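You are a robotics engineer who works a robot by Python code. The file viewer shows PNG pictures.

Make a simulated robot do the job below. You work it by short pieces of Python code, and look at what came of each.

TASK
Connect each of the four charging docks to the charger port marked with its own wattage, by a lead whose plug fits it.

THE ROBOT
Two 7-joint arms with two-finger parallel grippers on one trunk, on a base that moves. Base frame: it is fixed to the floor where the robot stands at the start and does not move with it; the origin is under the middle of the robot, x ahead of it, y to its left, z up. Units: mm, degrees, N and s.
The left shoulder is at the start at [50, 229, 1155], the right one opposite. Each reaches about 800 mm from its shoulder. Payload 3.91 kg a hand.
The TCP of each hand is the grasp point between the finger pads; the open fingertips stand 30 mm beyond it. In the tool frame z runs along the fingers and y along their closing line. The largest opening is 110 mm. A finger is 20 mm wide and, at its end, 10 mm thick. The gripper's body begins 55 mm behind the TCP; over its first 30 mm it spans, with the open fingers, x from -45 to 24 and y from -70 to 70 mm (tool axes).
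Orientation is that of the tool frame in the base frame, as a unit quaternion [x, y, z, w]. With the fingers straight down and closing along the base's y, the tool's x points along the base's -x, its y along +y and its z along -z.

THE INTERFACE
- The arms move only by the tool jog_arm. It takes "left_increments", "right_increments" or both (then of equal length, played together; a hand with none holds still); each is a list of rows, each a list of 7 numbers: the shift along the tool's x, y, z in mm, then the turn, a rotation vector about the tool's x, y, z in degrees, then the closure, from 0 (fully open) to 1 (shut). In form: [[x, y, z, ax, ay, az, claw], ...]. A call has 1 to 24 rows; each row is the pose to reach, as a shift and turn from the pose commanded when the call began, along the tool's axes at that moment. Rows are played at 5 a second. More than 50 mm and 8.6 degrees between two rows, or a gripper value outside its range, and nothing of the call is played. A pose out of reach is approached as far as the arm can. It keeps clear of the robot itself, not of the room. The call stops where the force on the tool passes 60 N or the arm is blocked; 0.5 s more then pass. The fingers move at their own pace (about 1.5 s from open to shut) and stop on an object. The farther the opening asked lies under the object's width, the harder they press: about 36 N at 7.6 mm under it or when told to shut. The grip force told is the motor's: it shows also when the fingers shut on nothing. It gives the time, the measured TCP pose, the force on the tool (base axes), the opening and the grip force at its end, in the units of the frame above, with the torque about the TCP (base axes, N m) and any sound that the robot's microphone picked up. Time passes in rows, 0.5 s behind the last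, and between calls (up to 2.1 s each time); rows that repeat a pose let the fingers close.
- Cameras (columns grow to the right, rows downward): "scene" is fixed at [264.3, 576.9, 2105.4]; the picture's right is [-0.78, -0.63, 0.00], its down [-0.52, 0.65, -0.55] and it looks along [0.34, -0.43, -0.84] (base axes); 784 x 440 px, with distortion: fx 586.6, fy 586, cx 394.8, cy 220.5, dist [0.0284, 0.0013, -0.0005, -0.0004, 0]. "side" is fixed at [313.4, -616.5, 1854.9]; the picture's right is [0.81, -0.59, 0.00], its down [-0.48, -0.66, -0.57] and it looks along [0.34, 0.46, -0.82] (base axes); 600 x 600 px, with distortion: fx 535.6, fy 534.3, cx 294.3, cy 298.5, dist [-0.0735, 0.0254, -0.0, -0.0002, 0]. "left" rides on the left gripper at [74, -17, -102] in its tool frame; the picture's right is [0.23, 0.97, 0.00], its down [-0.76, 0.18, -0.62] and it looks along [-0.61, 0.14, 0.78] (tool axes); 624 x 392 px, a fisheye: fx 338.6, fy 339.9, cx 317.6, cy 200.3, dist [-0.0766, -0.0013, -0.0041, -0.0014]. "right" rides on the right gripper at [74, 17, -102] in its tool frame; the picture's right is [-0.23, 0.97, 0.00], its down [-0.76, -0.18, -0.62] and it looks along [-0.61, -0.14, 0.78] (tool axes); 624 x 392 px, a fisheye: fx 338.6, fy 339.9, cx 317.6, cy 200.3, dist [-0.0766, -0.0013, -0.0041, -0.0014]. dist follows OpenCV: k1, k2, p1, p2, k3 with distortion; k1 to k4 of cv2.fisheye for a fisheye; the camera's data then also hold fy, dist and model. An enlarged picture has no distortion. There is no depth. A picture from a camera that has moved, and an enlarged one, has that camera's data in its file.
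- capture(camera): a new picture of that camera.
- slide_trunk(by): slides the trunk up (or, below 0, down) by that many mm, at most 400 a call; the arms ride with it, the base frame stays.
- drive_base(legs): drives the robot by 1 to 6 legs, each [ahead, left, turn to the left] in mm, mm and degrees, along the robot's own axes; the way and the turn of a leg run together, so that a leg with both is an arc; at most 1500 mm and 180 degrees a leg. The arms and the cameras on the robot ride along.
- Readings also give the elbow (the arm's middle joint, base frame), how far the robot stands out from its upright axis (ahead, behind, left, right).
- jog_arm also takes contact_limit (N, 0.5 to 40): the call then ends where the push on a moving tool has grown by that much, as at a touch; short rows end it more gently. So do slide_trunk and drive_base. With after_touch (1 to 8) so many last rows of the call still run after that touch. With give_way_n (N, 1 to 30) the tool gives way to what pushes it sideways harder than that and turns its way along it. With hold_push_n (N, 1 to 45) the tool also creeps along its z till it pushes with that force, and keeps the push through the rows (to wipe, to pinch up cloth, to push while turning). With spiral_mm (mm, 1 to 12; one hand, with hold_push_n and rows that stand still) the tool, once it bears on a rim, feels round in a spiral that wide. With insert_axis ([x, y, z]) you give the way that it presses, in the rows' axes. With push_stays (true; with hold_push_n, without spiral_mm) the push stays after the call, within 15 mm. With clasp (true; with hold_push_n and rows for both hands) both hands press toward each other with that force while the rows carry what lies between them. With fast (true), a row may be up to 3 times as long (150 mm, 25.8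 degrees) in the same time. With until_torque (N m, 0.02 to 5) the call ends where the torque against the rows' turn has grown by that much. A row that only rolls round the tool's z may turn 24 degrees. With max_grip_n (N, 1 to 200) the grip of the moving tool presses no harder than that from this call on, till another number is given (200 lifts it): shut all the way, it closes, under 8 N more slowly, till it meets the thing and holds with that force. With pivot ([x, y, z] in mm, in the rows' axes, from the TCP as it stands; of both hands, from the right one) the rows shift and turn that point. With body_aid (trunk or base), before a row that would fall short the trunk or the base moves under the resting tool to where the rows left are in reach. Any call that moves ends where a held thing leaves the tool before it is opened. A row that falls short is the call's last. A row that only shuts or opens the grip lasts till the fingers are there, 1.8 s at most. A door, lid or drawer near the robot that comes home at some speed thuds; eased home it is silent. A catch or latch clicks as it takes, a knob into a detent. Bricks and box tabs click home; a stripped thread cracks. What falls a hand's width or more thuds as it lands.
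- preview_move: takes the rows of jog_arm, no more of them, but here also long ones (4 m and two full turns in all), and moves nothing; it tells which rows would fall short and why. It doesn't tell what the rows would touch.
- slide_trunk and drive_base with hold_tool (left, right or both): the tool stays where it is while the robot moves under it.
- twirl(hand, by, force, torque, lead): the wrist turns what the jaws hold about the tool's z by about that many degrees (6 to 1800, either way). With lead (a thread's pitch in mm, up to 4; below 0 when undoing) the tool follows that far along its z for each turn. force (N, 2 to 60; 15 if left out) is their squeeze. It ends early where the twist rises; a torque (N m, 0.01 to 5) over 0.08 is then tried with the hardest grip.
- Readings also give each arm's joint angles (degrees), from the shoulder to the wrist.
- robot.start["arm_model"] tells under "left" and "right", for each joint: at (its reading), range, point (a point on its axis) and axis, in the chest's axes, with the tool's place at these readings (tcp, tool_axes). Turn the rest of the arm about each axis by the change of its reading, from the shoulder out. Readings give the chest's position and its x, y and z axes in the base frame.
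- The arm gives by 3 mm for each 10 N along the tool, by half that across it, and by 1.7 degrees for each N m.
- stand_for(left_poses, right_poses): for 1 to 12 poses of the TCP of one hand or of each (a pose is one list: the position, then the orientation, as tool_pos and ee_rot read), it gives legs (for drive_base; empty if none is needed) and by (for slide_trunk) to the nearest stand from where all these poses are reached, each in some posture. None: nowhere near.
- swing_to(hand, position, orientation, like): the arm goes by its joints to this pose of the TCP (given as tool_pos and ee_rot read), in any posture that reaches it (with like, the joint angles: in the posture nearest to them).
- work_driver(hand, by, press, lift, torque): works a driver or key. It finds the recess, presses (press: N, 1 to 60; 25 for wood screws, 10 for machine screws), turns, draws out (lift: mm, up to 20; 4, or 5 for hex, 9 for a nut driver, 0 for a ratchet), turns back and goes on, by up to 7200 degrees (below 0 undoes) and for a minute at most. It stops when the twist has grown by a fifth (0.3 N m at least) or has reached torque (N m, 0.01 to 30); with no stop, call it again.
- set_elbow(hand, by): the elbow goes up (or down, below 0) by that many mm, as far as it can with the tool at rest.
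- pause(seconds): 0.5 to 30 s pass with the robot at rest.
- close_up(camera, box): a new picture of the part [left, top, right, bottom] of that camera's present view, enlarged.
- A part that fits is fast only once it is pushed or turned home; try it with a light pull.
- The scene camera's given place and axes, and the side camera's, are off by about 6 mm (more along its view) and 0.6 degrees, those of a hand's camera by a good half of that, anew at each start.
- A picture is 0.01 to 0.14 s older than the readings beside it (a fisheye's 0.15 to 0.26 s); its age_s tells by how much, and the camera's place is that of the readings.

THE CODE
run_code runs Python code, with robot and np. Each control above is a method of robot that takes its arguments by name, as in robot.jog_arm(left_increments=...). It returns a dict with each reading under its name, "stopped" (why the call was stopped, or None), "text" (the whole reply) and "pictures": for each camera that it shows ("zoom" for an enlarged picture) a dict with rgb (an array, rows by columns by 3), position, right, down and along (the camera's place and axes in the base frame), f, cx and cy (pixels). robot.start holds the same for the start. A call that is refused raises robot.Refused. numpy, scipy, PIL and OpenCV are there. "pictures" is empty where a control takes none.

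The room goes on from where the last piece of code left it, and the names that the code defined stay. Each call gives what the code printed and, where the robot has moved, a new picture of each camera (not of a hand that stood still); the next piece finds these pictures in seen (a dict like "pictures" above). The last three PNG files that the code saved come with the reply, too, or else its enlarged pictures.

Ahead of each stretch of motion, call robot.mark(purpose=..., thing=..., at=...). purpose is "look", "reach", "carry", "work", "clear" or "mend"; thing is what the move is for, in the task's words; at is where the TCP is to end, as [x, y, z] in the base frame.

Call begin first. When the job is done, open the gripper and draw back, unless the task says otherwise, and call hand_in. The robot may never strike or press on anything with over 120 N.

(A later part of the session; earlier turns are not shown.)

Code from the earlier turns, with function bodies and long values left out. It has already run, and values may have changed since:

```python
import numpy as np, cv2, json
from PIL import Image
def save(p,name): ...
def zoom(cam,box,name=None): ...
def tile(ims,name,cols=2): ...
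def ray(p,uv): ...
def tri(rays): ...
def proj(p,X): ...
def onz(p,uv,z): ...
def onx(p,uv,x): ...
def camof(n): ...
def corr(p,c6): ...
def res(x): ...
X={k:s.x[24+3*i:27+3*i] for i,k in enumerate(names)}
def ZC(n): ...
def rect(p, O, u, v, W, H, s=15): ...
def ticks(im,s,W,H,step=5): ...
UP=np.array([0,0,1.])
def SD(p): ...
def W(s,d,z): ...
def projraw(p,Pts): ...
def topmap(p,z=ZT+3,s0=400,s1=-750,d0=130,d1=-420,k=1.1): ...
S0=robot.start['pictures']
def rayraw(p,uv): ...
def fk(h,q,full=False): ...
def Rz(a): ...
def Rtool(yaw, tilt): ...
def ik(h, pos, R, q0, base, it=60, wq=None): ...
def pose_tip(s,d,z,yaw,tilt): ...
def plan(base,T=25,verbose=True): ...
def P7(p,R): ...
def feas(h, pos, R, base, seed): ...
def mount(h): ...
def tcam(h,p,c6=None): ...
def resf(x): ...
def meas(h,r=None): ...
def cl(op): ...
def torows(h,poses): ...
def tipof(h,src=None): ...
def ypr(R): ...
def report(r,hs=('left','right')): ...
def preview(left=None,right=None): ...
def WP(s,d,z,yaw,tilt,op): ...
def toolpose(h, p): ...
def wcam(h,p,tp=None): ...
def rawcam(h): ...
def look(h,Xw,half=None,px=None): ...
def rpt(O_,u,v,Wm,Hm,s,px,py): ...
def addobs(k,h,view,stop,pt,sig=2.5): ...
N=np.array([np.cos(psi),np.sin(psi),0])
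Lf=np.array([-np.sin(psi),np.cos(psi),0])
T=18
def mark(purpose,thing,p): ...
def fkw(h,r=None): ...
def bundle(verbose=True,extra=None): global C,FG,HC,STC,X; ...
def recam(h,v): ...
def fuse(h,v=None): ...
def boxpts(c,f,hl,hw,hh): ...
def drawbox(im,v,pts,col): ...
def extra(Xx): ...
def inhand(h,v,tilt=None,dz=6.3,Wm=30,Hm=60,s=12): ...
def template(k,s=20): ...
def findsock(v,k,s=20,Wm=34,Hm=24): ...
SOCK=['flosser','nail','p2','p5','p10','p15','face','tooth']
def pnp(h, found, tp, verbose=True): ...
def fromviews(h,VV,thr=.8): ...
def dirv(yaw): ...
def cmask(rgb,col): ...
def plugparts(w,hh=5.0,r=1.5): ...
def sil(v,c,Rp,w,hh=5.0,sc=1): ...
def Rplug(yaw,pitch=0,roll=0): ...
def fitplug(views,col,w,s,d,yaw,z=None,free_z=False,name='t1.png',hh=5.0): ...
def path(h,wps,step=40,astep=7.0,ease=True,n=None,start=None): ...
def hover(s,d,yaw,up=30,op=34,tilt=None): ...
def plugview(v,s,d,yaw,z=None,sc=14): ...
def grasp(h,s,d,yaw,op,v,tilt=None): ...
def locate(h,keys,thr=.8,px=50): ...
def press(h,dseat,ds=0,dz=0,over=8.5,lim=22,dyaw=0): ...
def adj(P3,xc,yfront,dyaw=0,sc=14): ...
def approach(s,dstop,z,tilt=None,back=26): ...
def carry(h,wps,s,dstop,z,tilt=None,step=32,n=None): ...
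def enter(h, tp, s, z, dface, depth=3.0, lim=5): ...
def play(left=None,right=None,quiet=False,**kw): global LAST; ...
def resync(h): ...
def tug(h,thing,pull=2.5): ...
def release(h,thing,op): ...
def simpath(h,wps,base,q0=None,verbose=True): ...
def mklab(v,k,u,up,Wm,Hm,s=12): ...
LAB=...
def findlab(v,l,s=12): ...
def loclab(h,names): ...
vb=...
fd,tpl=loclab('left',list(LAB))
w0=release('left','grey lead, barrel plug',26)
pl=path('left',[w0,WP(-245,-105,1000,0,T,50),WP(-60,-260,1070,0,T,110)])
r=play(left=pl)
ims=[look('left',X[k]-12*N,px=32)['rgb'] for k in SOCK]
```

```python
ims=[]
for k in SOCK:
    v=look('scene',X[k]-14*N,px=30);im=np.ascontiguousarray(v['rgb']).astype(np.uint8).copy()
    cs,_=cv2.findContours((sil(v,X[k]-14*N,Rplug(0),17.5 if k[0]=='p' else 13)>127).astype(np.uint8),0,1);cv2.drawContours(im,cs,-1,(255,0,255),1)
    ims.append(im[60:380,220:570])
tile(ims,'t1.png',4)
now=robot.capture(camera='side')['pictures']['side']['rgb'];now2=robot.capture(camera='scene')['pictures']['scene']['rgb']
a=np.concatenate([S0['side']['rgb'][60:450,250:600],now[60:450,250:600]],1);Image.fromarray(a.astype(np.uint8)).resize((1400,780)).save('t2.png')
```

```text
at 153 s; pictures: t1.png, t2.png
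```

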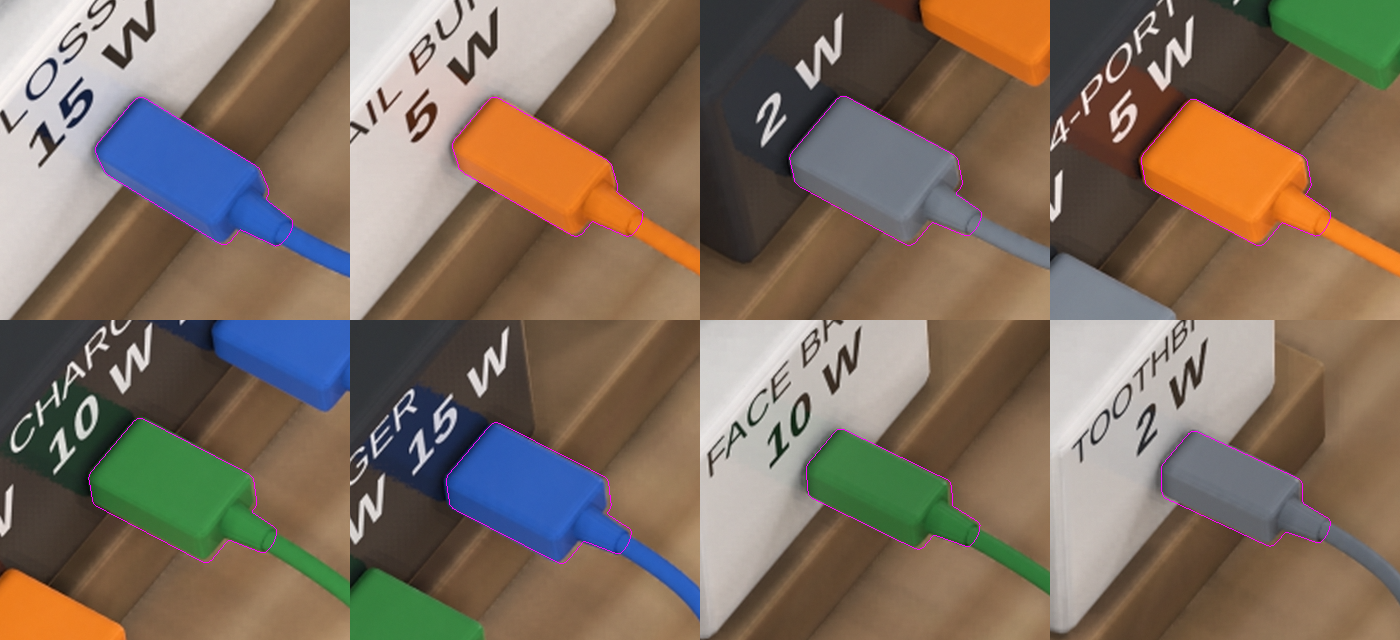

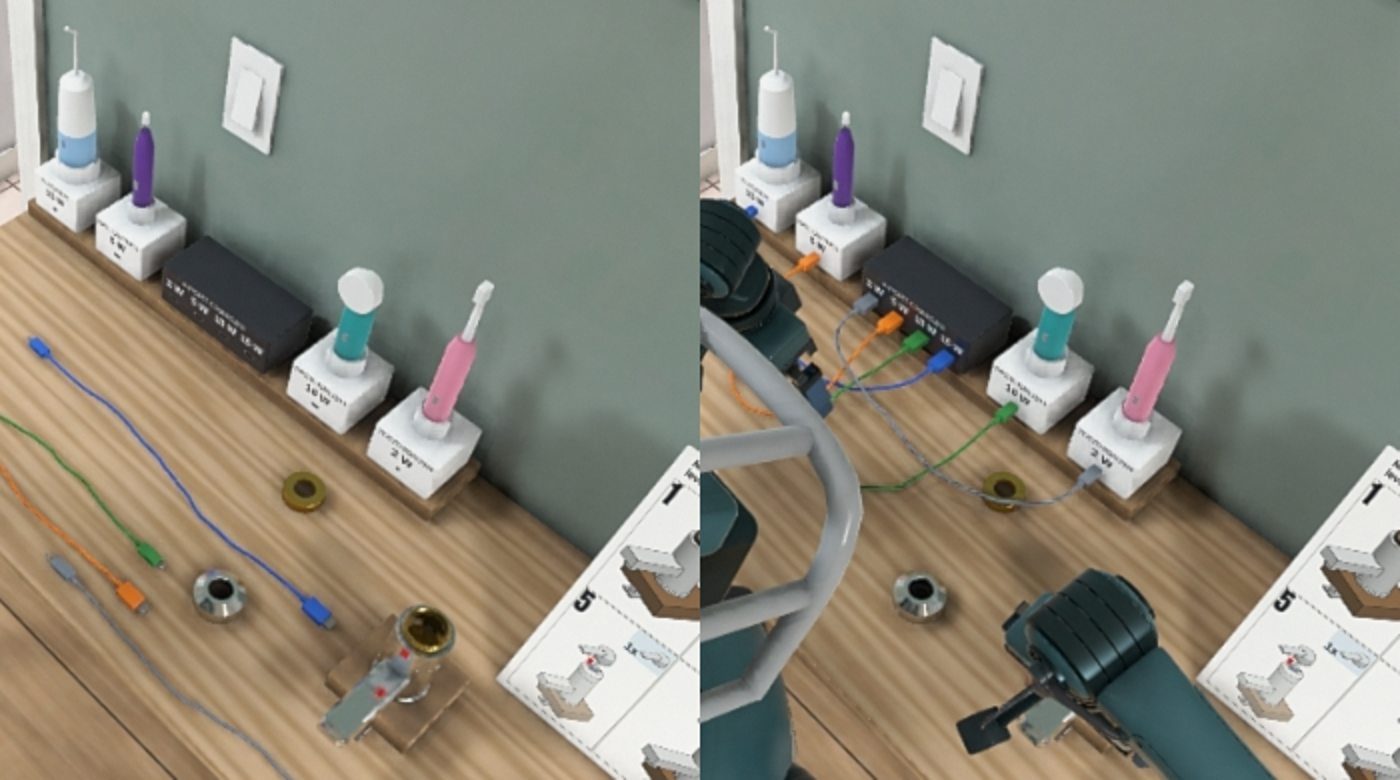

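Request:
hand_in()

```text
Handed in.
```

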